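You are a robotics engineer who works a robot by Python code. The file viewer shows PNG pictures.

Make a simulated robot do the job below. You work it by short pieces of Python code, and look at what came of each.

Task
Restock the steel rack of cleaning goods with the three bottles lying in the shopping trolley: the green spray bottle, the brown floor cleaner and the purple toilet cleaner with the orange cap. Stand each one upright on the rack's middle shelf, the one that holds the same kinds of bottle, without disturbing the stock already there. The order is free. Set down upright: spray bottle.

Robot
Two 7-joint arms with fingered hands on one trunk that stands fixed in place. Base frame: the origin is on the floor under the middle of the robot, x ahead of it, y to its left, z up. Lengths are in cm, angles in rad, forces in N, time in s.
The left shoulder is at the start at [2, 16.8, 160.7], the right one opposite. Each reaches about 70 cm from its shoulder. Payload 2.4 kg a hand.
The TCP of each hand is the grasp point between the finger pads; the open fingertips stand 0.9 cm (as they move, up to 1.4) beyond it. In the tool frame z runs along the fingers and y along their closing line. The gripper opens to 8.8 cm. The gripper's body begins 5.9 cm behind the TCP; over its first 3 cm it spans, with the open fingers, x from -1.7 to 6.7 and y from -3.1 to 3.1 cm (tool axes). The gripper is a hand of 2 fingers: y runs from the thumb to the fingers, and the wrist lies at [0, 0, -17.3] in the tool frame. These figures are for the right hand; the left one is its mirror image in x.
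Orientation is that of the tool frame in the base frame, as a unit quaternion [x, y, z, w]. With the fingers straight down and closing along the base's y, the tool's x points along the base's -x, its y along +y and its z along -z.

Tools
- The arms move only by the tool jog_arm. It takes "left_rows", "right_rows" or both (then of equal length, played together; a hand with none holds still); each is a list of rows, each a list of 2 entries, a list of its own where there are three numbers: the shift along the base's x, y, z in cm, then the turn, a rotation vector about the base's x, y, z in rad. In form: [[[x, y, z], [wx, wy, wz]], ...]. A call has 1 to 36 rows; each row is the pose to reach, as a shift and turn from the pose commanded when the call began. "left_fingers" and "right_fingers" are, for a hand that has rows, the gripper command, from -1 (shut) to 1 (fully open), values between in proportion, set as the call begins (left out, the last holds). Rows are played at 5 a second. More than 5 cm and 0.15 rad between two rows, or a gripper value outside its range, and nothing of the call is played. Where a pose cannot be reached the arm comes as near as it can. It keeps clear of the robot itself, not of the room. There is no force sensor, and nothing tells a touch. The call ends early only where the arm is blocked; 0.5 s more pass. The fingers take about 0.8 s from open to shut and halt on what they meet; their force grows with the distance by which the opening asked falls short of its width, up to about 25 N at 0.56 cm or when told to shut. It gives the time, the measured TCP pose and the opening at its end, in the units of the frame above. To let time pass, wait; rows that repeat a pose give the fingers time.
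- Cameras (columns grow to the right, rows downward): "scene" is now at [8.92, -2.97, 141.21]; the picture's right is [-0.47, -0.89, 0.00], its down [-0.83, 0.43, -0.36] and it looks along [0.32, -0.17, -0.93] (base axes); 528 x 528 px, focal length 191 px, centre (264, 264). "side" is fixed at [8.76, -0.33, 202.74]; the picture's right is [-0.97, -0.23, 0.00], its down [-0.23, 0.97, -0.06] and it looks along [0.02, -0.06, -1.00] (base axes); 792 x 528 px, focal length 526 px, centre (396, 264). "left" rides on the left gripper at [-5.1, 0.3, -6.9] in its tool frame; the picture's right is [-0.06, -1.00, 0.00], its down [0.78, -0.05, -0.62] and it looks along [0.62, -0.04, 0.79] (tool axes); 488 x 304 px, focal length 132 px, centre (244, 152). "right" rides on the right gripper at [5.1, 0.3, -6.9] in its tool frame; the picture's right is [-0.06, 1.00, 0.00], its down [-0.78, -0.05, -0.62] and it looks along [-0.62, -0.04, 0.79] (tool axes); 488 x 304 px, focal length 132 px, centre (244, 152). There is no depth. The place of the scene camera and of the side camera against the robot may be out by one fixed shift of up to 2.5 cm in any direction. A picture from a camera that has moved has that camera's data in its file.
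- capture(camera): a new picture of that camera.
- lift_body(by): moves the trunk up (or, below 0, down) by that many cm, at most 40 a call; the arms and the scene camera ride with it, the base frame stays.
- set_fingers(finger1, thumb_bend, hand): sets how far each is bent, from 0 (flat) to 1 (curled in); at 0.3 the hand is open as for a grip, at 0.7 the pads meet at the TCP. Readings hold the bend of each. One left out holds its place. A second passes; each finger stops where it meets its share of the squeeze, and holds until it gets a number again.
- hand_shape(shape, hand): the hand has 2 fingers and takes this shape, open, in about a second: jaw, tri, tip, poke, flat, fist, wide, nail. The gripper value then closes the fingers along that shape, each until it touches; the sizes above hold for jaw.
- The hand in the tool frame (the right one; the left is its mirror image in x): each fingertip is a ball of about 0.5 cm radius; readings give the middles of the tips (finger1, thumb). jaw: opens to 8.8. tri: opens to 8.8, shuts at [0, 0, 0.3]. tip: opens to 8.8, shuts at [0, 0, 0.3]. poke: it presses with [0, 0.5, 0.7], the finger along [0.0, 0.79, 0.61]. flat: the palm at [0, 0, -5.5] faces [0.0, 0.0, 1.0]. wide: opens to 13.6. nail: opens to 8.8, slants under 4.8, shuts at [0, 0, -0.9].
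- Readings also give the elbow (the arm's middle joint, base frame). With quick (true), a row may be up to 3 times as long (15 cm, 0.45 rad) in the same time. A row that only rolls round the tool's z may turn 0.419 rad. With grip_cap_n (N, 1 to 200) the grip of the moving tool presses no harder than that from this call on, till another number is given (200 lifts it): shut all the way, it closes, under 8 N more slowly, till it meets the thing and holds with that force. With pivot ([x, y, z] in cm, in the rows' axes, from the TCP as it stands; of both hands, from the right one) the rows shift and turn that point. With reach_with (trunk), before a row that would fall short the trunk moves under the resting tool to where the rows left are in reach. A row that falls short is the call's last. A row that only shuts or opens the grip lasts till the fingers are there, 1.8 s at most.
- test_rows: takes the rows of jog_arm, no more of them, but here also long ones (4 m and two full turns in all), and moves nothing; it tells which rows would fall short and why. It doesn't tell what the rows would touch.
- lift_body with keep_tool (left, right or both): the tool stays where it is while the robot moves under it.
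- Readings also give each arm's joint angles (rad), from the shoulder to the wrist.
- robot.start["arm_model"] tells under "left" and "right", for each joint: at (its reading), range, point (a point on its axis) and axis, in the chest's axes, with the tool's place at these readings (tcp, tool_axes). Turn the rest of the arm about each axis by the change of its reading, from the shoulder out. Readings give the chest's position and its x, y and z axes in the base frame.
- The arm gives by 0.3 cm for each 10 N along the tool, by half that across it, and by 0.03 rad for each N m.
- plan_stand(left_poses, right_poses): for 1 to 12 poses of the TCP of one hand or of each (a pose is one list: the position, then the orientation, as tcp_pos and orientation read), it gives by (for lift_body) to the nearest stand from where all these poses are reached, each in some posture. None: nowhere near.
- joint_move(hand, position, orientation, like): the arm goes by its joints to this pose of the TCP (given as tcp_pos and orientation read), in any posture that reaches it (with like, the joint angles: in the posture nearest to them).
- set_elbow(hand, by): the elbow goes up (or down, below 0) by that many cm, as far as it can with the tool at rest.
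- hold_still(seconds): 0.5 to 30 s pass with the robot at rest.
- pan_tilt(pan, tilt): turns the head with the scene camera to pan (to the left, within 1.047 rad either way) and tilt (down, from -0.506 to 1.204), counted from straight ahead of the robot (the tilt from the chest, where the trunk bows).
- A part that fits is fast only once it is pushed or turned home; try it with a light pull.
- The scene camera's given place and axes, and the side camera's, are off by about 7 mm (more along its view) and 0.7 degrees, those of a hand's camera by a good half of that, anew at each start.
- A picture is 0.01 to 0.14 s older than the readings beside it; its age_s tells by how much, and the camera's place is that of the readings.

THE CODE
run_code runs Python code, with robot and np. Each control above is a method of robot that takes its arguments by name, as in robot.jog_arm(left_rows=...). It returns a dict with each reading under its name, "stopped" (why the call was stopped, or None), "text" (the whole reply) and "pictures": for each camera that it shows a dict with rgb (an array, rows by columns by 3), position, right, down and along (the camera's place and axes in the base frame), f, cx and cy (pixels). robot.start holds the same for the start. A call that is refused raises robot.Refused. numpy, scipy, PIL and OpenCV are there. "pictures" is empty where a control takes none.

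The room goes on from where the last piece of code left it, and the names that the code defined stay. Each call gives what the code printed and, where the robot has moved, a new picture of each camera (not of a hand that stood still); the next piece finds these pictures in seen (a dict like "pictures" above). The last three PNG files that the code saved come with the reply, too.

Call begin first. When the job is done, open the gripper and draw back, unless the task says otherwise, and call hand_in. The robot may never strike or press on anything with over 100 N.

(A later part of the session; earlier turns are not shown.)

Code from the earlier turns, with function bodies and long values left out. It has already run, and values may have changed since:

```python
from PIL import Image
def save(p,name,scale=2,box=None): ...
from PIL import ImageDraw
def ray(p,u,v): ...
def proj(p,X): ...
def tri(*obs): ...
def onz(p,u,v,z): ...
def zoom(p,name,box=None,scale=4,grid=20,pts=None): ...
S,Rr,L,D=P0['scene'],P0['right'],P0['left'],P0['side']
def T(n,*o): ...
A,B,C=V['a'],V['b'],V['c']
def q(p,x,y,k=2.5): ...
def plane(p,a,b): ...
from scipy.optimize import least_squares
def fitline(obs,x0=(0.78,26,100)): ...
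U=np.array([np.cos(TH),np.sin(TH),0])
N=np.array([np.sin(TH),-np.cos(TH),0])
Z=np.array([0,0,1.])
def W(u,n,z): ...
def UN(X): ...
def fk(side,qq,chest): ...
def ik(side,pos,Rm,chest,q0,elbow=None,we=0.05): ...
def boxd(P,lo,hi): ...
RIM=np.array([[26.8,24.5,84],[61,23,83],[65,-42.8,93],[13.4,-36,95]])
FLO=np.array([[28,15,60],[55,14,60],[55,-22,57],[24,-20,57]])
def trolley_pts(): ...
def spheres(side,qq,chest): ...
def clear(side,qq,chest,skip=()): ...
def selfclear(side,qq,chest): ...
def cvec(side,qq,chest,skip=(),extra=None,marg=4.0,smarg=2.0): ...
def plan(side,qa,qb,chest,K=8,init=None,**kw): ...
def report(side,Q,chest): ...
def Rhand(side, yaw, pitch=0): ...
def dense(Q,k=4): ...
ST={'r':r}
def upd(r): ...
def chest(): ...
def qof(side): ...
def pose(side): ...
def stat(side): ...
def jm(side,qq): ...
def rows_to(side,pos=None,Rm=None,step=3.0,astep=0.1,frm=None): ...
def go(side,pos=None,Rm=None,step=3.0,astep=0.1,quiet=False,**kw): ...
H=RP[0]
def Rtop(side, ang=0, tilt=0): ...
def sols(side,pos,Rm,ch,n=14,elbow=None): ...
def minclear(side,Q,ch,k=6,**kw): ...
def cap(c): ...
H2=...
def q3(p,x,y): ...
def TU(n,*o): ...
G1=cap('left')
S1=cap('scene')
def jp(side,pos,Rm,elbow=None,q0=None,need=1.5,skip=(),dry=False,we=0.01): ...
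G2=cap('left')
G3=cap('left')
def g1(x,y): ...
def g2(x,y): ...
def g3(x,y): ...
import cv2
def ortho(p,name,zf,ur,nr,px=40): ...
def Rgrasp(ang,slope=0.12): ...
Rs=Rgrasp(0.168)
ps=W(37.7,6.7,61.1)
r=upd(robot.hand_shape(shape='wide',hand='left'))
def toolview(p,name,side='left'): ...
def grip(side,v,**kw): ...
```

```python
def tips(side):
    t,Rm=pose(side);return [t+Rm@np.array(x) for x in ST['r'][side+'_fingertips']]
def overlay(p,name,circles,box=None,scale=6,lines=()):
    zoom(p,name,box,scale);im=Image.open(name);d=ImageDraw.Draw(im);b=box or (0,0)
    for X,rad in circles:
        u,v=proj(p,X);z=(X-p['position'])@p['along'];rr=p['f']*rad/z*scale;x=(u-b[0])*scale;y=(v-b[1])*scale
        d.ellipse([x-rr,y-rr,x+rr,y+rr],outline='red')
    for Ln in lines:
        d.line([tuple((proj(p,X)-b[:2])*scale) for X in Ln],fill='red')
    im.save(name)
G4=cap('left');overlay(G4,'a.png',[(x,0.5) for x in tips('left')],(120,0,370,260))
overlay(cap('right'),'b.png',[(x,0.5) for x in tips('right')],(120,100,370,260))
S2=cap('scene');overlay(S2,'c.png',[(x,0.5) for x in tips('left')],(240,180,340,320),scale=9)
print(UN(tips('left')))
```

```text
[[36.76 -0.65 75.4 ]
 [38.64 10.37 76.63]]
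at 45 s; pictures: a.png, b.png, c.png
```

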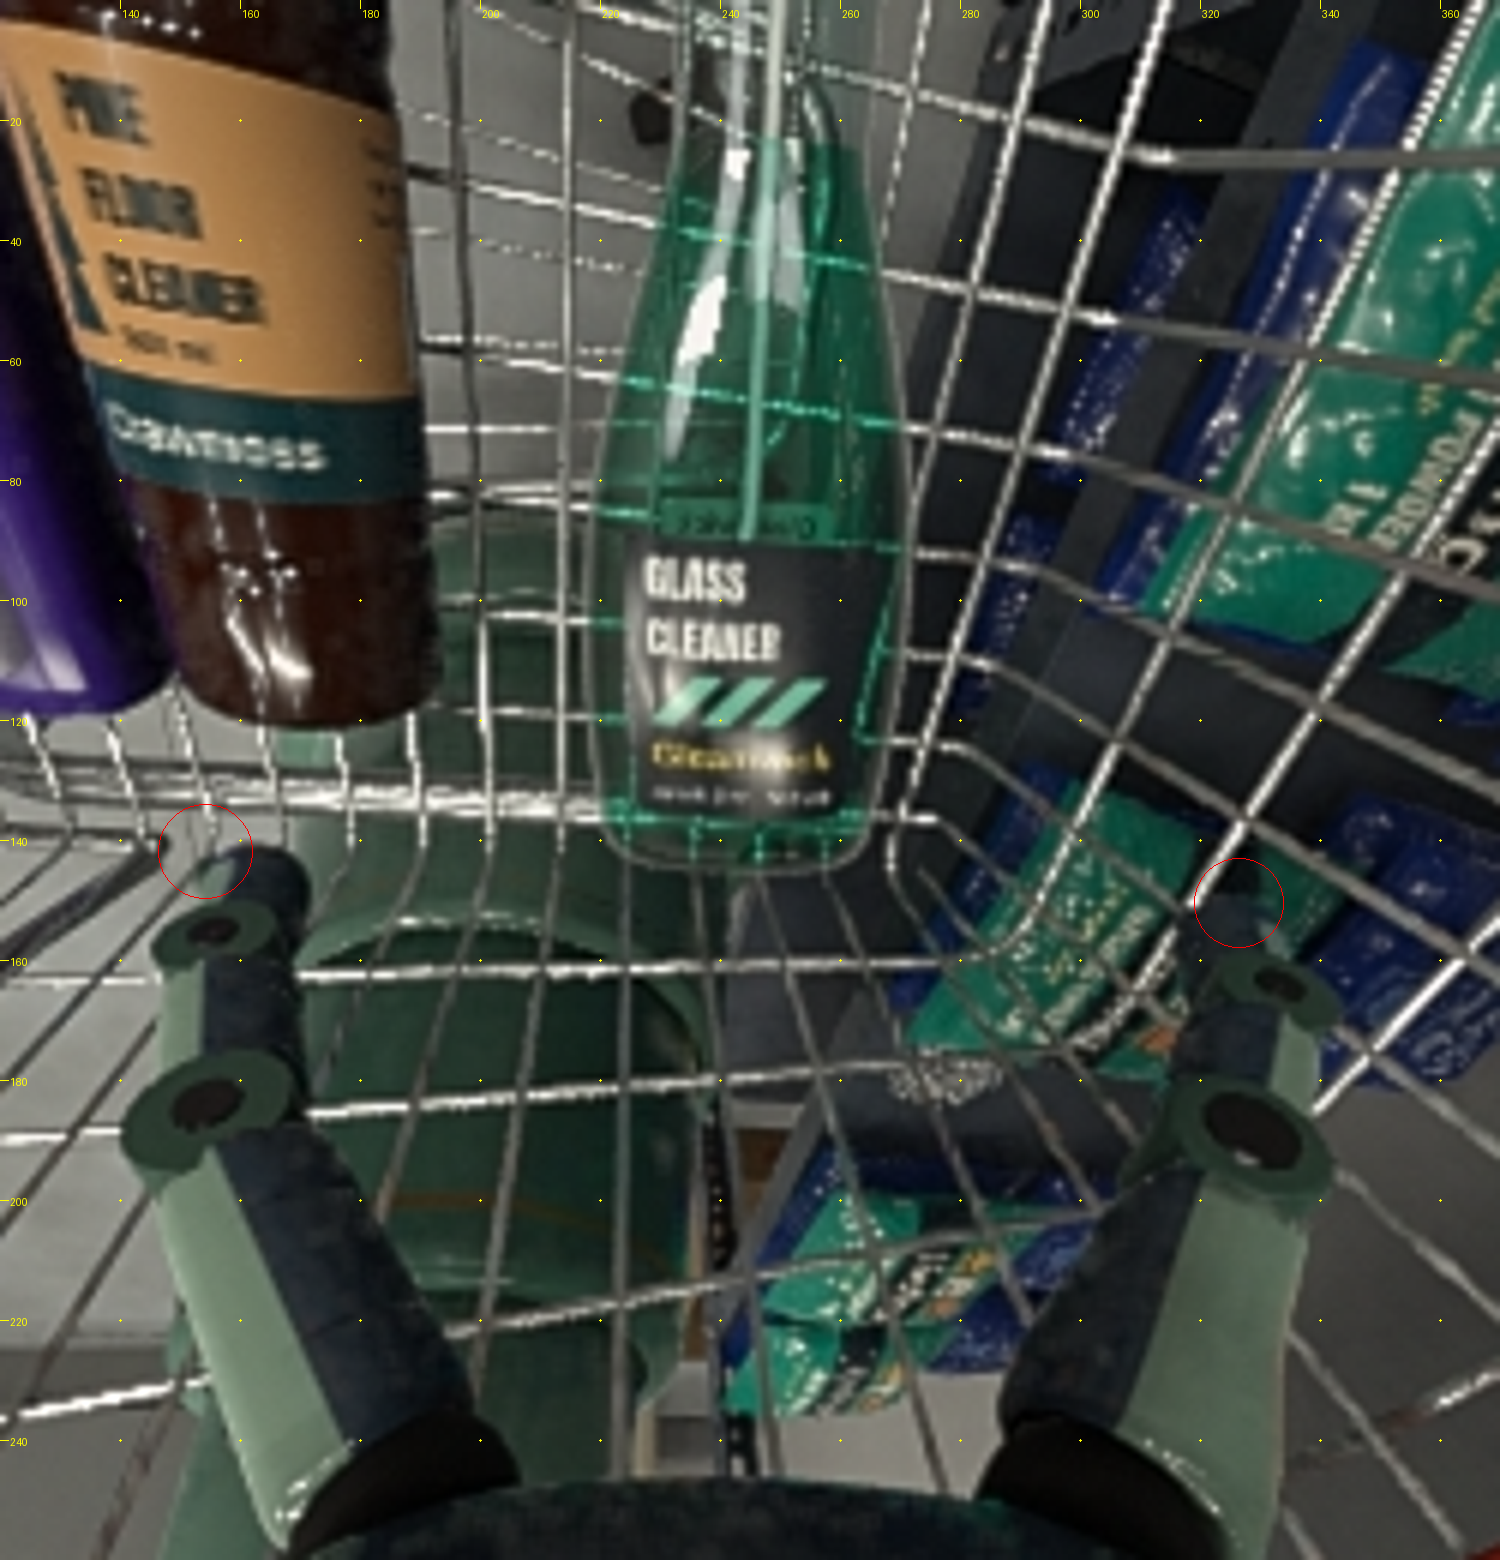

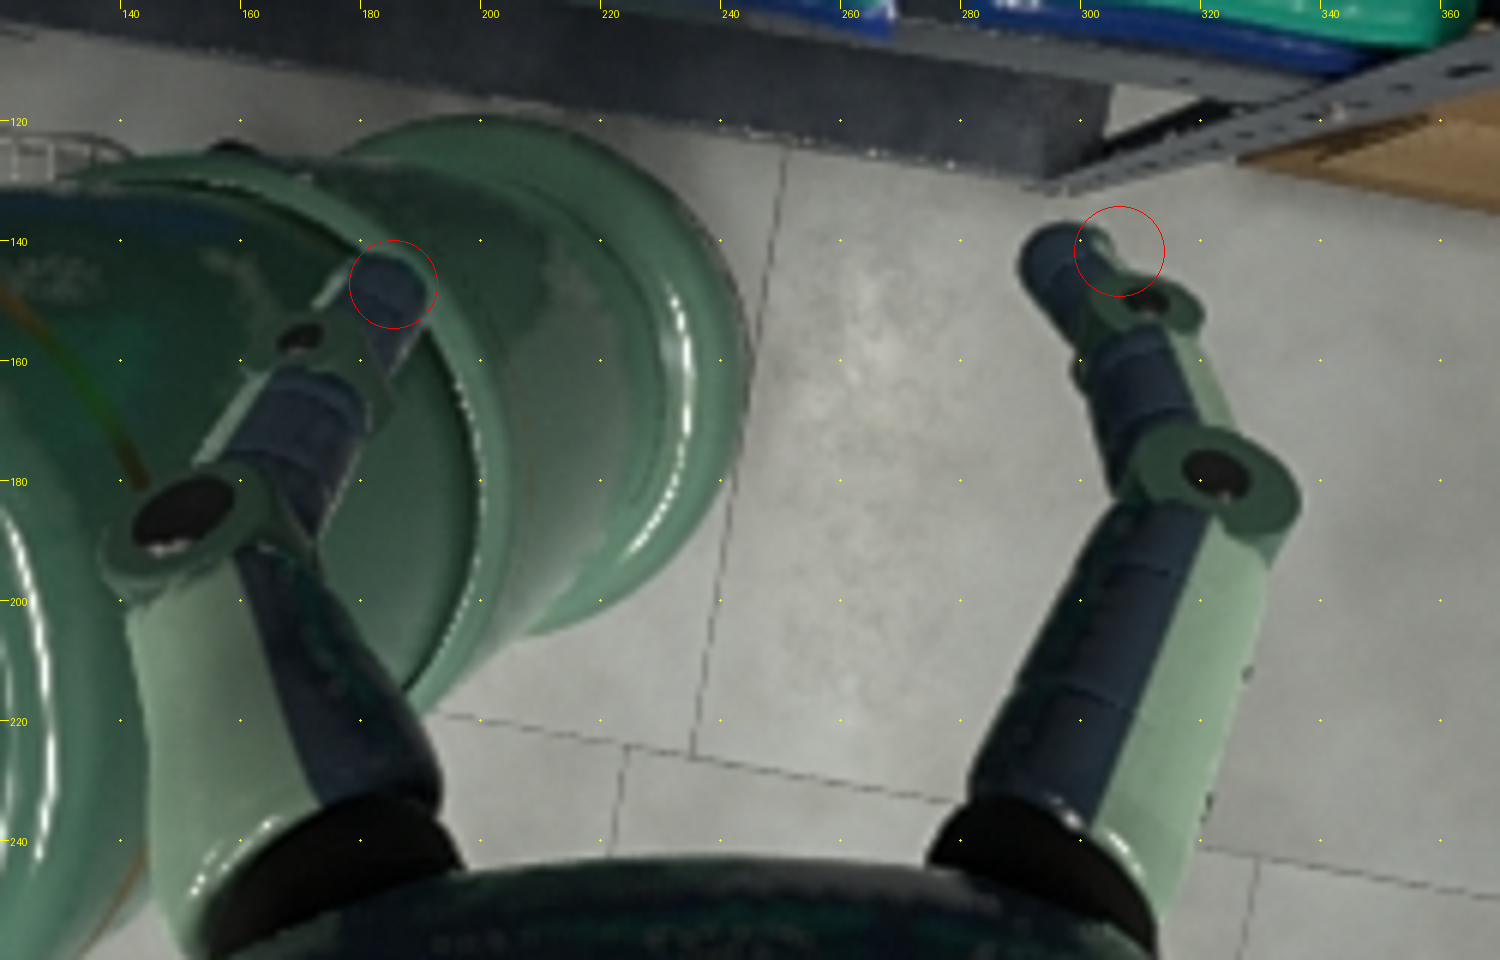

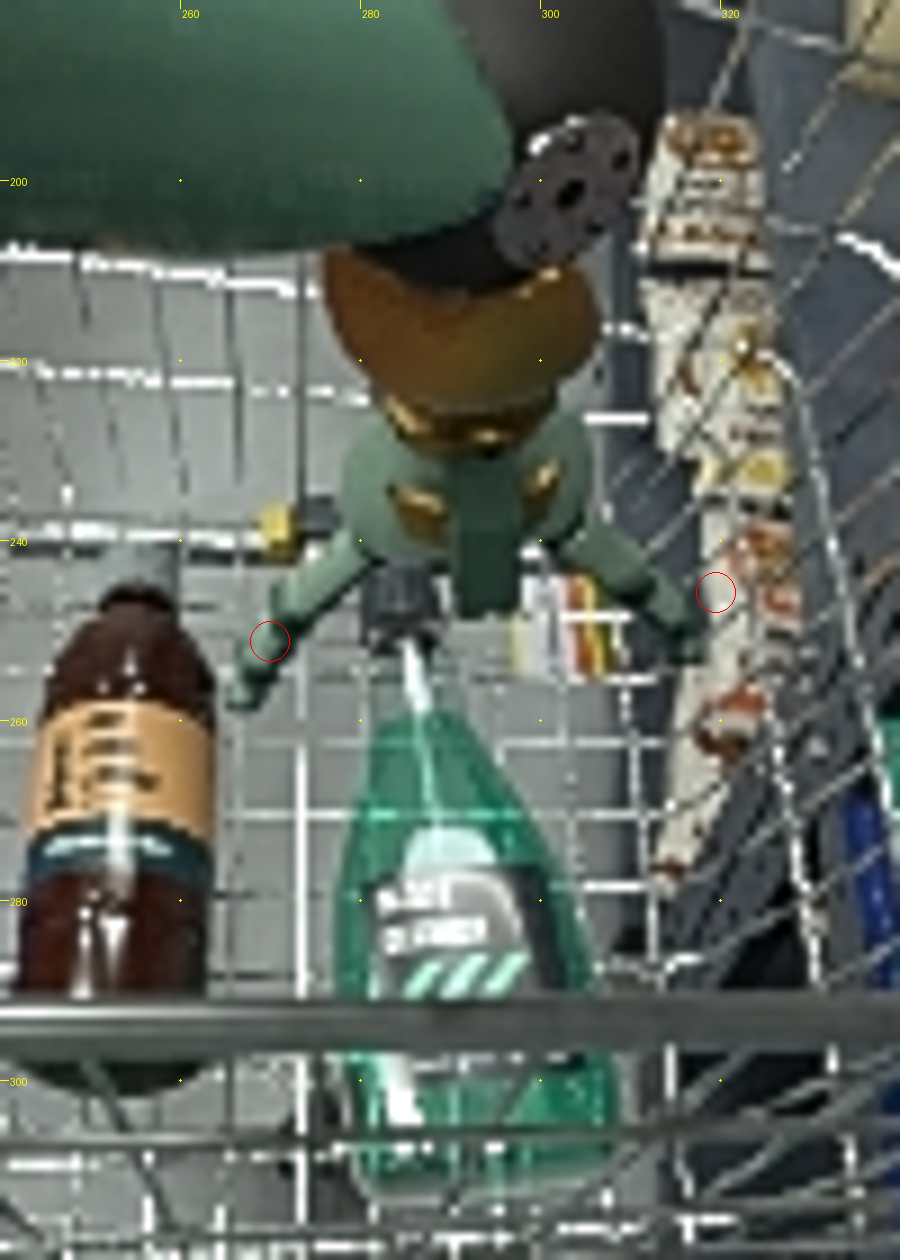

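```python
def fit3(obs,x0):
    def f(x):
        A_=W(x[0],-30,x[1]);B_=W(x[2],20,x[3]);u=(B_-A_)/np.linalg.norm(B_-A_);r=[]
        for p,a,b in obs:
            o,d=ray(p,a,b);m=np.cross(d,u);m/=np.linalg.norm(m);r.append(m@(A_-o))
        return r
    r=least_squares(f,x0);return r.x,r.fun
print(fit3([q3(H,10,430),q3(H,500,370),q3(H,950,325),q3(L,800,520),q3(L,1000,287),q3(L,1100,165),q3(H2,10,783),q3(H2,130,773)],(15,93,26,85)))
print(fit3([q3(H,10,430),q3(H,500,370),q3(H,950,325),q3(L,800,520),q3(L,1000,287),q3(L,1100,165),q3(H2,10,783),q3(H2,130,773),q(S1,10,738),q(S1,900,734)],(15,93,26,85)))
ps=W(37.9,6.65,60.5)
pre=ps+Z*9.3-N*0.3
qq=jp('left',pre,Rs,elbow=(32,-10,108),dry=True);report('left',[qq],chest());report('left',[qq],chest()-Z*9.3)
```

```text
(array([14.66, 93.76, 26.09, 90.44]), array([ 0.53, -0.91, -2.44, -0.44,  0.81,  1.5 ,  3.14, -1.03]))
(array([14.58, 93.2 , 25.36, 90.38]), array([ 0.82, -0.42, -1.77, -0.58,  1.17,  2.03,  3.55, -0.58, -0.13, -2.51]))
 plan [ 0.5   0.49 -1.35  0.74  1.16 -0.59  2.83] err 0.0 (np.float64(4.9), 'trolley', 'hand') 8.7
[ 0.5   0.49 -1.35  0.74  1.16 -0.59  2.83] tcp [38.  6. 70.] el [ 30.  -8. 107.] wr [38.  4. 87.] z [ 0.   0.1 -1. ] 6.0 ('trolley', 'hand') [9.0, 1.3]
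[ 0.5   0.49 -1.35  0.74  1.16 -0.59  2.83] tcp [38.  6. 61.] el [30. -8. 98.] wr [38.  4. 78.] z [ 0.   0.1 -1. ] 2.6 ('trolley', 'hand') [9.0, 1.3]
at 45 s; pictures: none, as the robot has not moved
```

```python
def seg(a,b,n=20): return [W(*(np.array(a)*(1-t)+np.array(b)*t)) for t in np.linspace(0,1,n)]
def vis(p,Ln): return [X for X in Ln if (X-p['position'])@p['along']>2]
LN=[seg(RIM[i],RIM[(i+1)%4]) for i in range(4)]+[seg(FLO[i],FLO[(i+1)%4]) for i in range(4)]
for p,nm,sc in((H,'a',3),(S1,'b',2.5),(L,'c',3)):
    overlay(p,nm+'.png',[],None,sc,lines=[l for l in (vis(p,x) for x in LN) if len(l)>1])
print(fit3([q3(H,10,430),q3(H,500,370),q3(H,950,325),q(S1,10,738),q(S1,900,734),q(C,300,880),q(C,800,848),q(S,520,750),q(S,350,1310)],(15,93,26,85)))
```

```text
(array([14.15, 95.56, 24.01, 87.08]), array([-0.07,  0.58,  0.64, -0.44, -0.53, -0.15,  0.24, -0.79,  0.52]))
at 45 s; pictures: a.png, b.png, c.png
```

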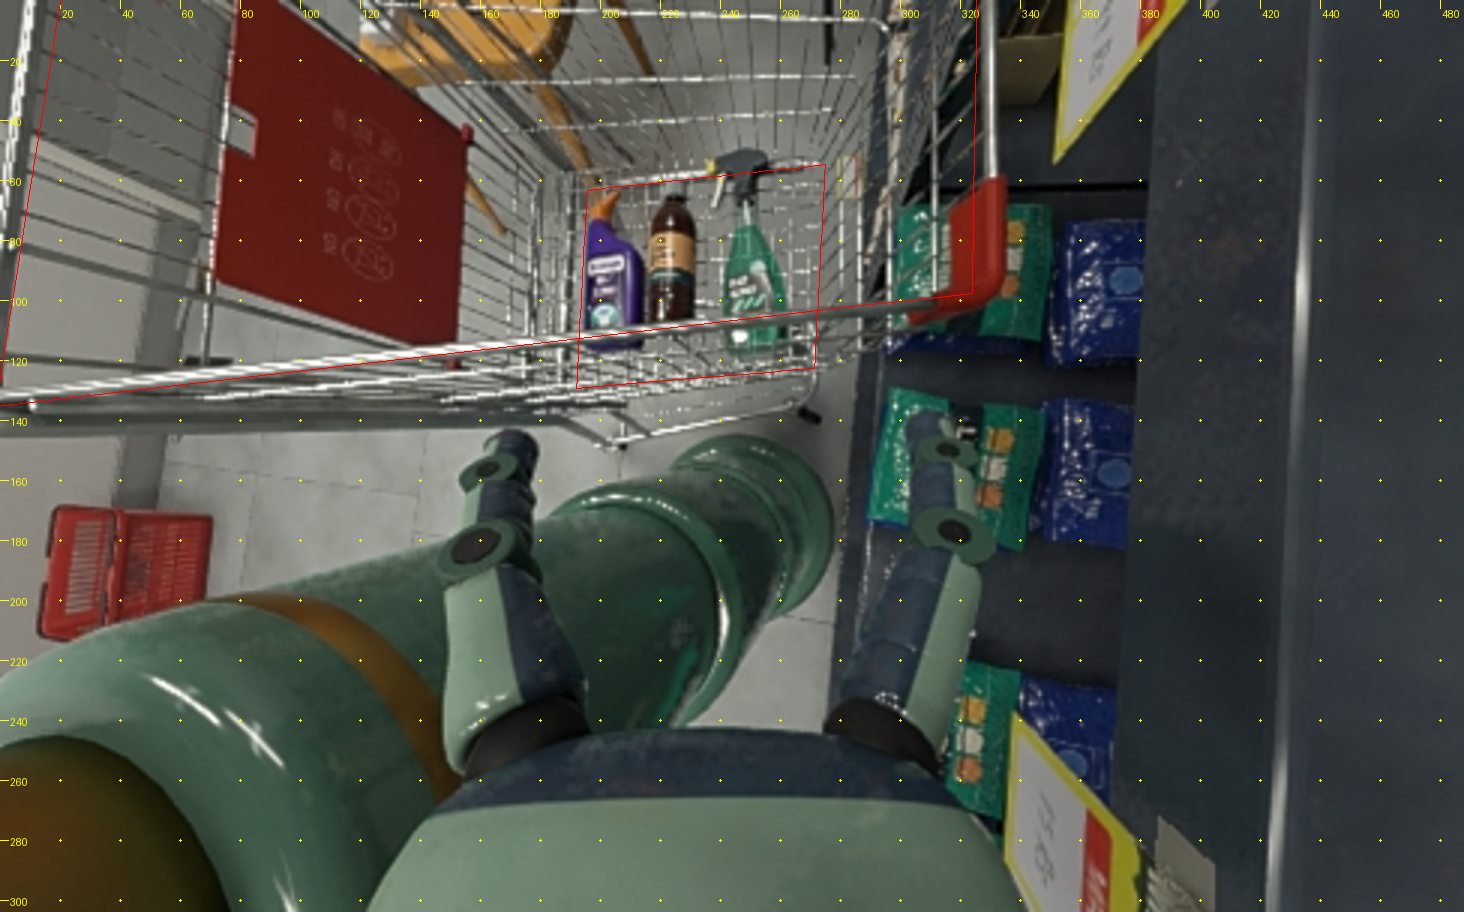

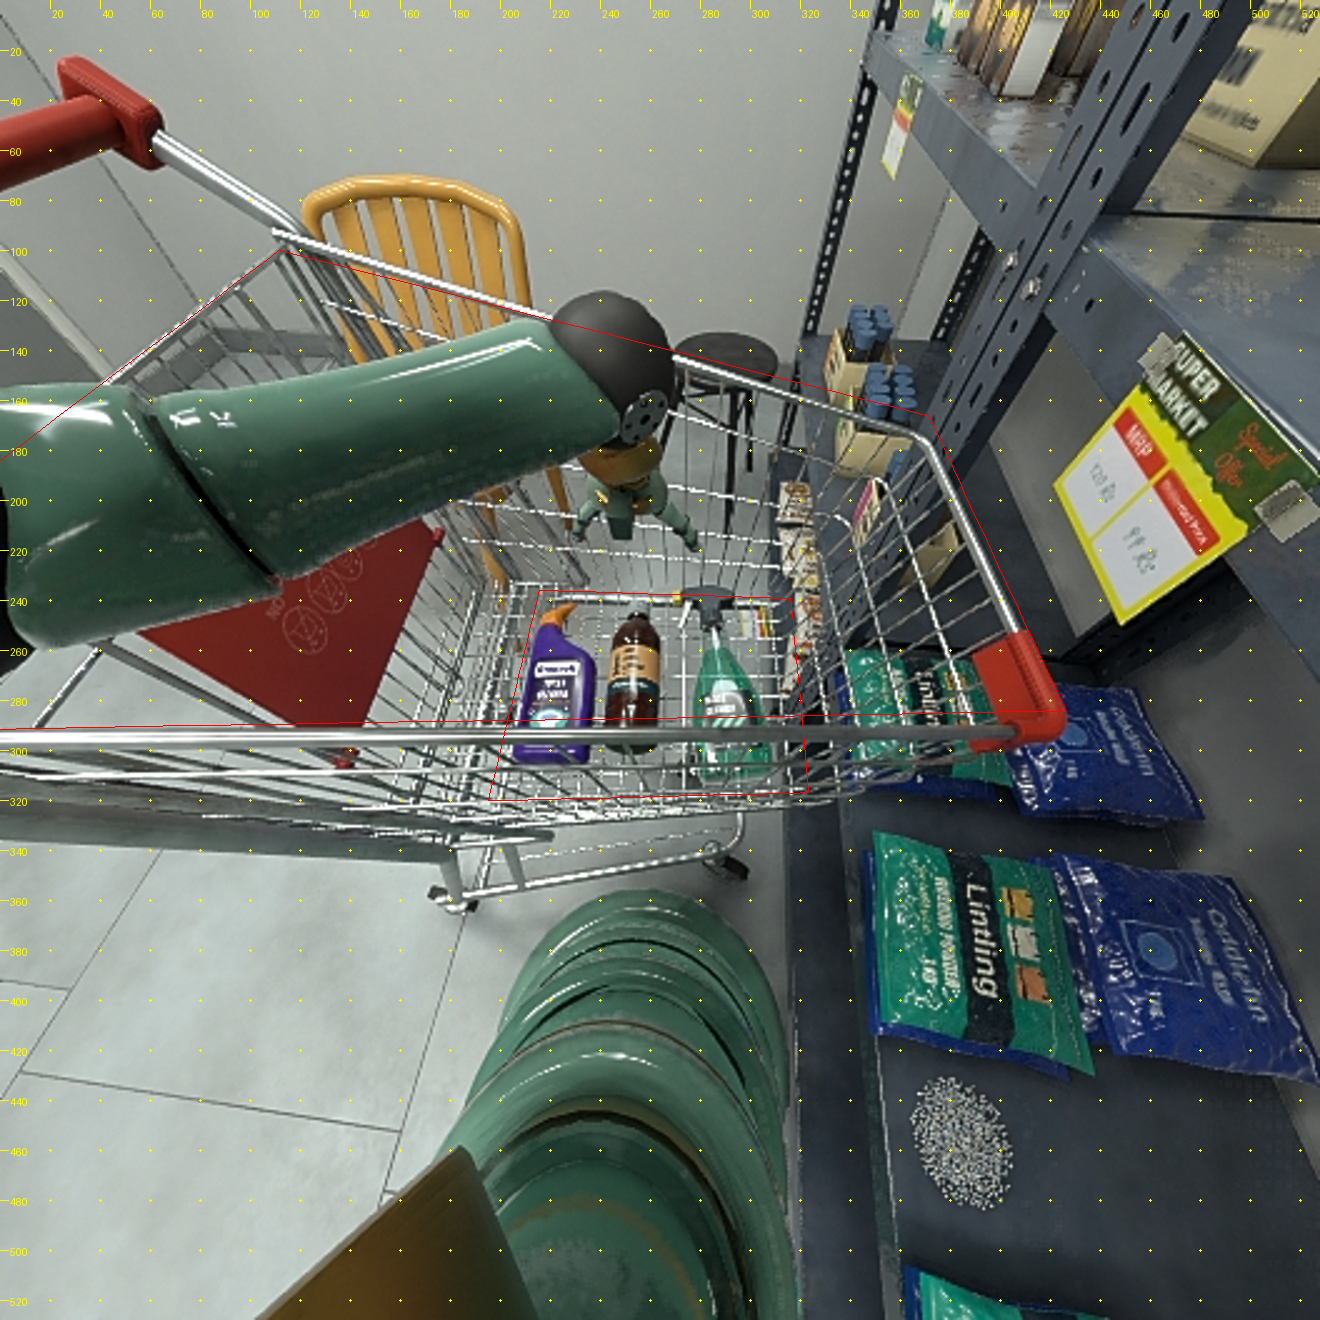

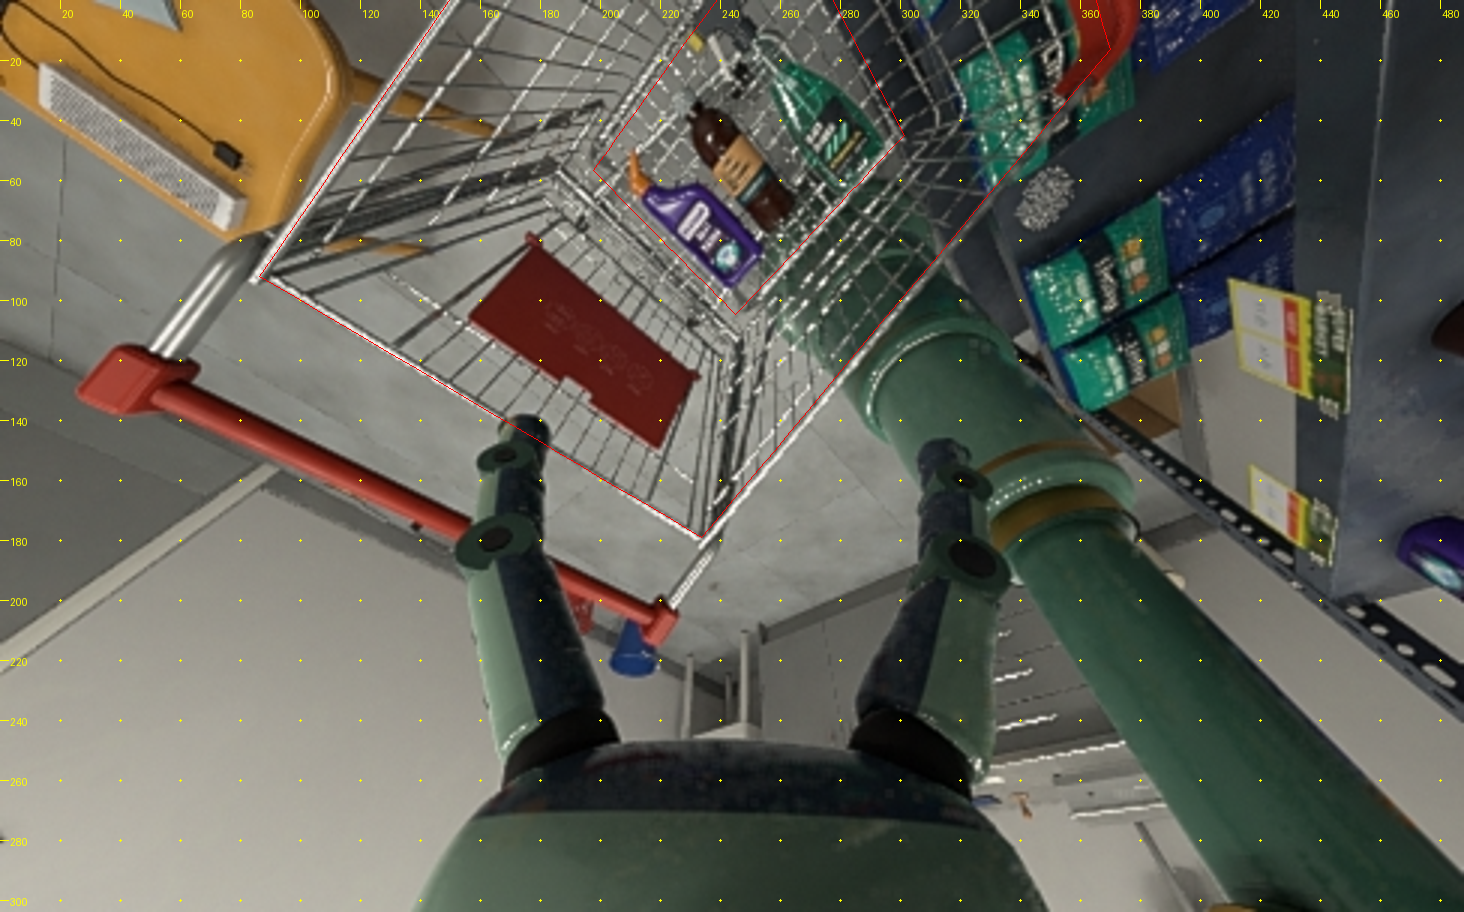

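```python
jp('left',pre,Rs,elbow=(32,-10,108))
r=upd(robot.lift_body(by=-4.5));stat('left')
def axis_overlay(p,name,c,Rm,hw,h0,h1,side='left',box=(100,0,390,260),scale=5):
    a=-Rm[:,0];y=Rm[:,1]
    lines=[[c+a*h0,c+a*h1],[c+a*h0+y*hw,c+a*h1+y*hw],[c+a*h0-y*hw,c+a*h1-y*hw],[c+y*hw,c-y*hw],[c+a*h0+y*hw,c+a*h0-y*hw]]
    overlay(p,name,[(x,0.5) for x in tips(side)],box,scale,lines)
axis_overlay(cap('left'),'a.png',ps+Z*0.6,Rs,4.1,-8.5,4)
```

```text
plan [ 0.5   0.49 -1.35  0.74  1.16 -0.59  2.83] err 0.0 (np.float64(4.9), 'trolley', 'hand') 8.7
left t 46.9 stop None tcp [37.92  6.33 69.81] z [ 0.    0.12 -0.99] x [-0.99  0.17  0.02] gap 10.14 q [ 0.49  0.5  -1.25  0.78  1.07 -0.61  2.84] el [ 29.6  -9.2 106.7] chest 128.7 (np.float64(5.3), 'trolley', 'hand')
left t 48.1 stop None tcp [37.96  6.39 65.31] z [ 0.    0.12 -0.99] x [-0.99  0.17  0.02] gap 10.14 q [ 0.25  0.31 -0.41  0.81  0.56 -0.85  2.53] el [24.7 -9.3 99.3] chest 124.1 (np.float64(3.3), 'trolley', 'hand')
at 48 s; pictures: scene, right, left, side, a.png
```

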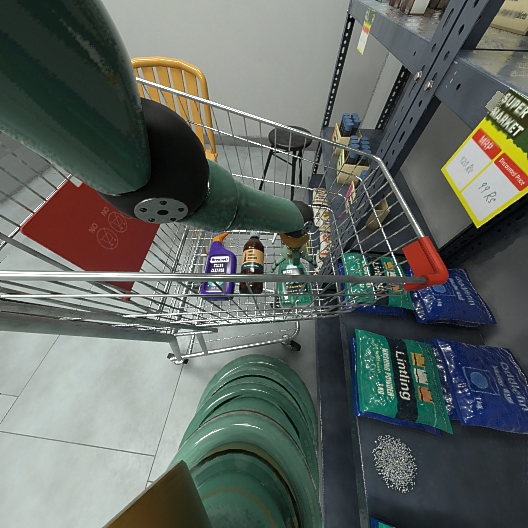

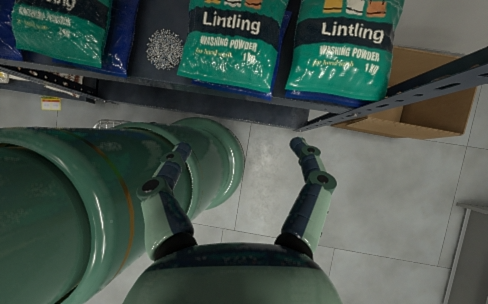

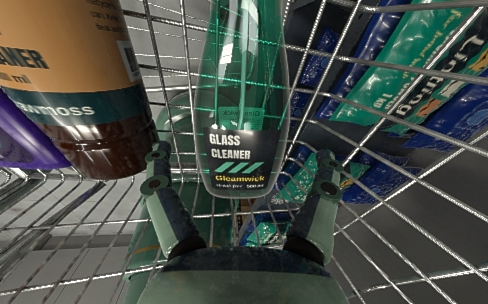

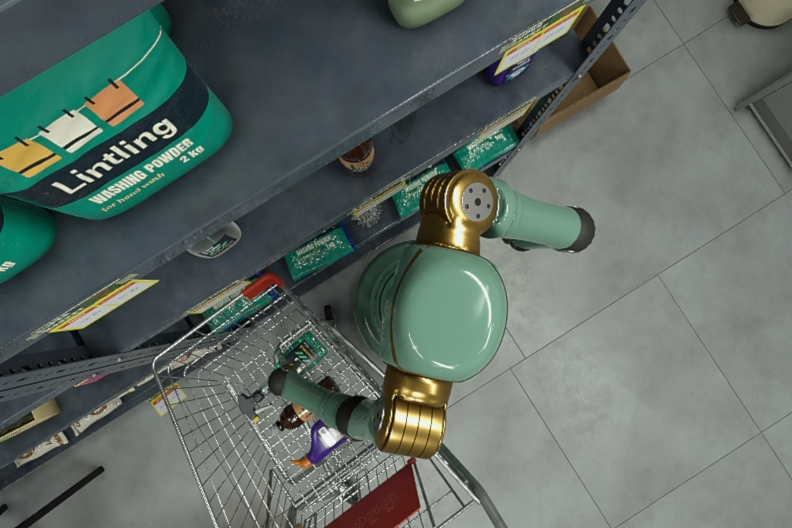

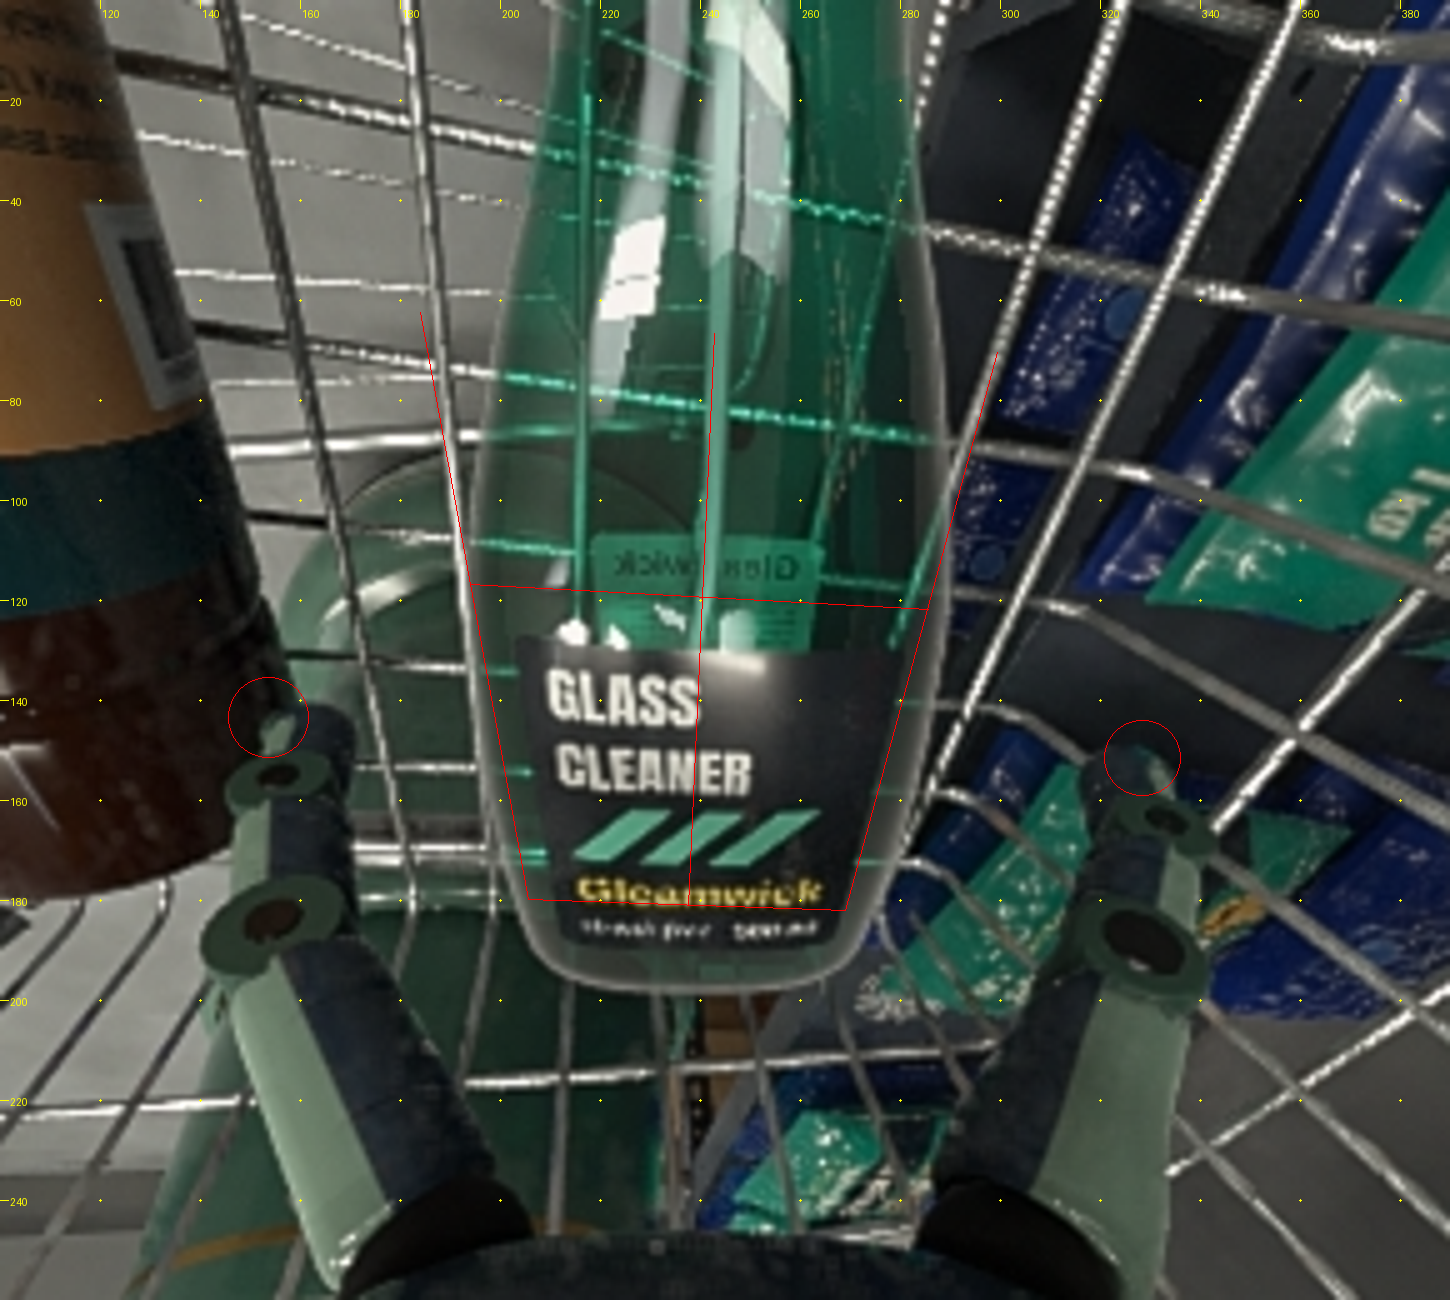

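```python
ps=W(38.0,6.75,60.5)
jp('left',ps+Z*4.3-N*0.2,Rs,elbow=(33,-8,104))
r=upd(robot.lift_body(by=-3.3));stat('left')
jp('left',ps,Rs,elbow=(33,-8,100),need=1.0)
axis_overlay(cap('left'),'a.png',ps+Z*0.6,Rs,4.1,-8.5,4)
```

```text
plan [ 0.49  0.47 -1.33  0.7   1.17 -0.57  2.79] err 0.01 (np.float64(1.5), 'trolley', 'hand') 7.2
Traceback (most recent call last):
  File "code31", line 3, in <module>
    jp('left',ps+Z*4.3-N*0.2,Rs,elbow=(33,-8,104))
    ~~^^^^^^^^^^^^^^^^^^^^^^^^^^^^^^^^^^^^^^^^^^^^
  File "code23", line 8, in jp
    assert e<0.5 and c[0]>need,'bad plan'
           ^^^^^^^^^^^^^^^^^^^
AssertionError: bad plan
at 48 s; pictures: none, as the robot has not moved
```

```python
jp('left',ps+Z*4.3-N*0.2,Rs,elbow=(33,-8,104),need=0.5)
r=upd(robot.lift_body(by=-3.3));stat('left')
jp('left',ps,Rs,elbow=(33,-8,100),need=0.3)
axis_overlay(cap('left'),'a.png',ps+Z*0.6,Rs,4.1,-8.5,4)
```

```text
plan [ 0.49  0.47 -1.33  0.7   1.17 -0.57  2.79] err 0.01 (np.float64(1.5), 'trolley', 'hand') 7.2
left t 49.6 stop None tcp [37.99  6.59 64.8 ] z [ 0.    0.12 -0.99] x [-0.99  0.17  0.02] gap 10.14 q [ 0.5   0.48 -1.25  0.74  1.08 -0.6   2.82] el [ 29.4  -8.4 101.7] chest 124.13 (np.float64(2.8), 'trolley', 'hand')
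left t 50.7 stop None tcp [38.    6.65 61.5 ] z [ 0.    0.12 -0.99] x [-0.99  0.17  0.02] gap 10.14 q [ 0.28  0.3  -0.43  0.76  0.57 -0.82  2.53] el [25.  -8.5 95.8] chest 120.88 (np.float64(1.5), 'trolley', 'hand')
 plan [ 0.49  0.38 -1.29  0.54  1.25 -0.55  2.65] err 0.0 (np.float64(0.1), 'trolley', 'hand') 7.3
Traceback (most recent call last):
  File "code32", line 4, in <module>
    jp('left',ps,Rs,elbow=(33,-8,100),need=0.3)
    ~~^^^^^^^^^^^^^^^^^^^^^^^^^^^^^^^^^^^^^^^^^
  File "code23", line 8, in jp
    assert e<0.5 and c[0]>need,'bad plan'
           ^^^^^^^^^^^^^^^^^^^
AssertionError: bad plan
at 51 s; pictures: scene, right, left, side
```

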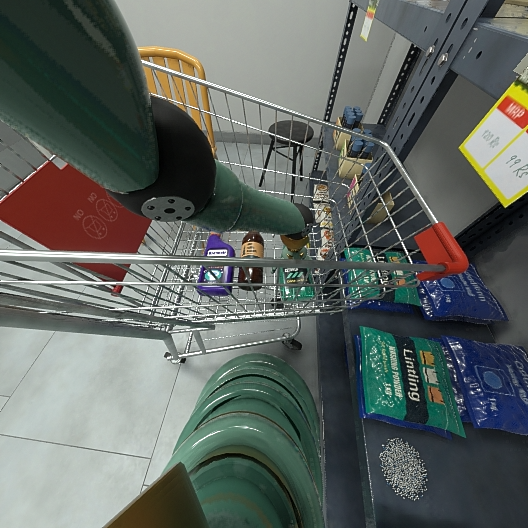

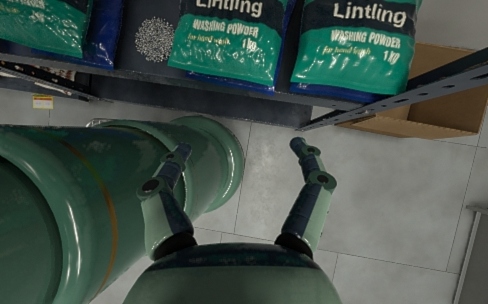

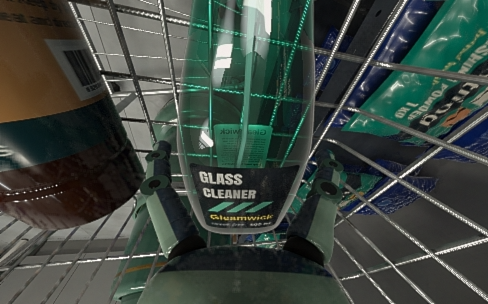

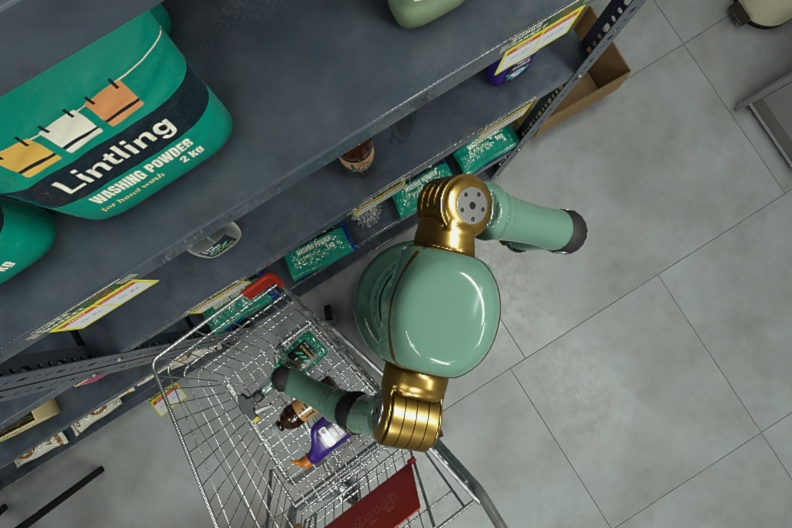

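```python
G5=cap('left')
TU('stripe R top',(G4,120+825/6,681/6),g2(905,886),(G5,268,204))
TU('GLASS G',(G4,120+657/6,577/6),g2(782,828),(G5,203,177))
go('left',ps,Rs,step=0.5,left_fingers=0.40)
axis_overlay(cap('left'),'a.png',ps+Z*0.6,Rs,4.1,-8.5,4)
```

```text
stripe R top [35.57  8.7  64.09] [0.26 0.14 0.12]
GLASS G [37.1   4.44 63.44] [0.08 0.07 0.03]
left t 51.7 stop None tcp [38.    6.72 60.57] z [-0.01  0.12 -0.99] x [-0.99  0.17  0.02] gap 8.9 q [ 0.34  0.26 -0.43  0.61  0.6  -0.77  2.46] el [25.4 -6.7 96. ] chest 120.87 (np.float64(1.0), 'trolley', 'hand')
at 52 s; pictures: scene, left, side, a.png
```

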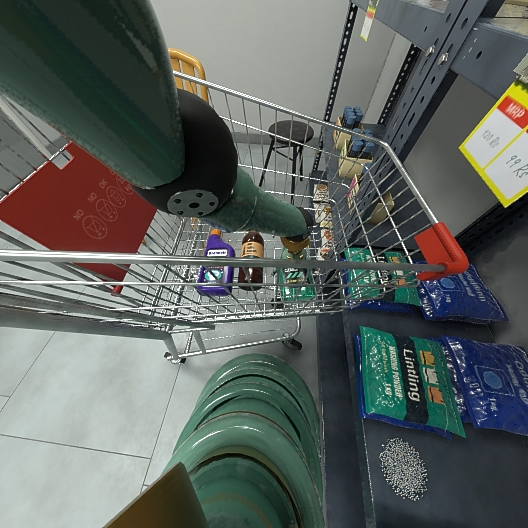

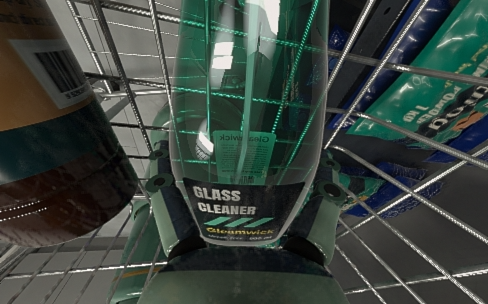

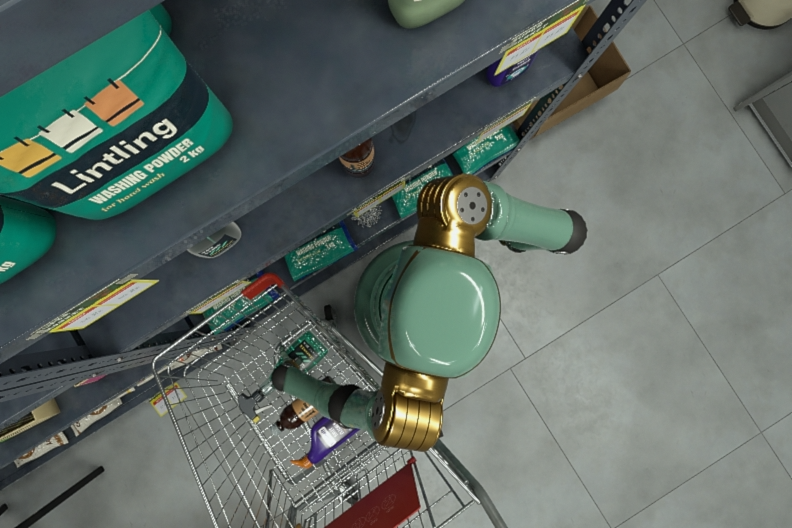

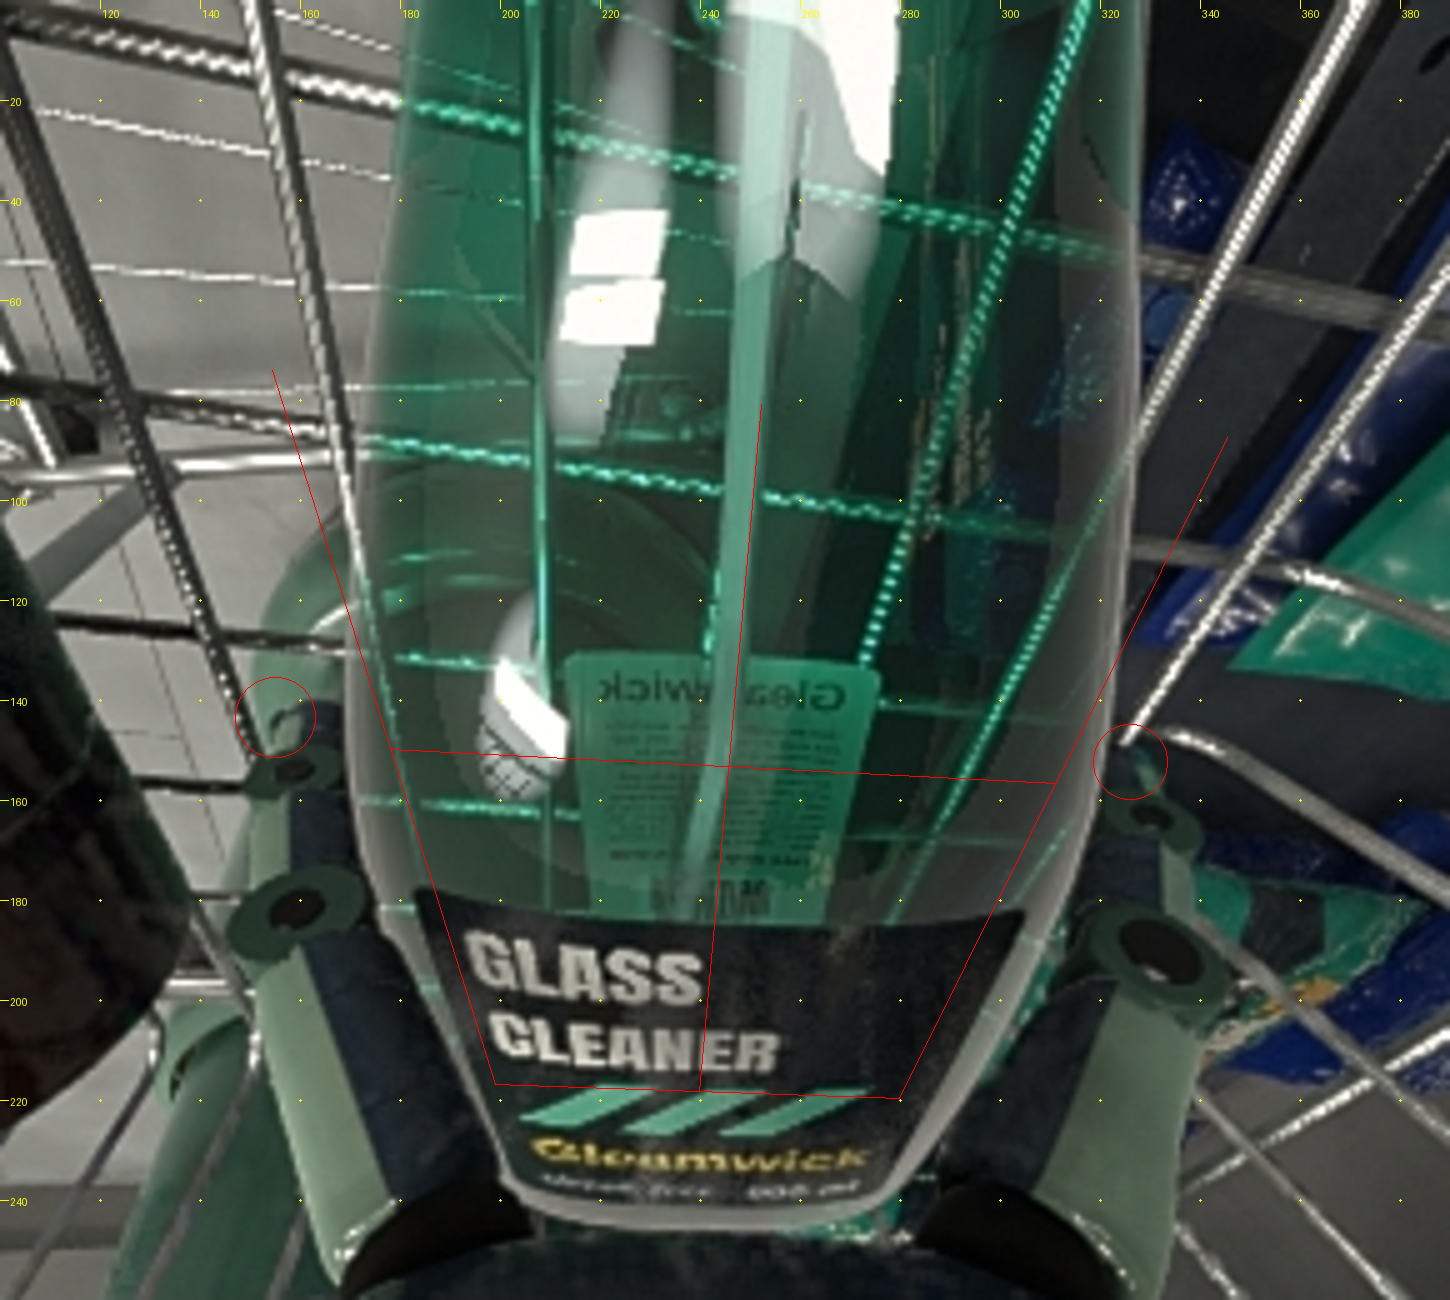

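```python
print(ST['r']['left_fingertips'],ST['r']['left_bend'])
r=grip('left',-1);stat('left')
r=upd(robot.hold_still(seconds=0.6));print(r['left_finger_gap'],r['left_fingertips'],r['left_bend'])
K0=cap('left')
axis_overlay(K0,'a.png',ps+Z*0.6,Rs,4.1,-8.5,4)
```

```text
[[-0.03, 5.61, -0.02], [0.07, -5.47, 0.05]] [0.21, 0.31]
gap 8.51 [[0.01, 4.94, 0.28], [0.0, -4.91, 0.29]] [0.29, 0.31] None
left t 52.5 stop None tcp [38.01  6.68 60.62] z [-0.01  0.11 -0.99] x [-0.99  0.17  0.03] gap 8.51 q [ 0.34  0.27 -0.43  0.62  0.6  -0.77  2.46] el [25.1 -6.7 96.1] chest 120.88 (np.float64(1.0), 'trolley', 'hand')
8.92 [[-0.01, 5.1, 0.24], [0.0, -4.91, 0.29]] [0.28, 0.32]
at 53 s; pictures: scene, side, a.png
```

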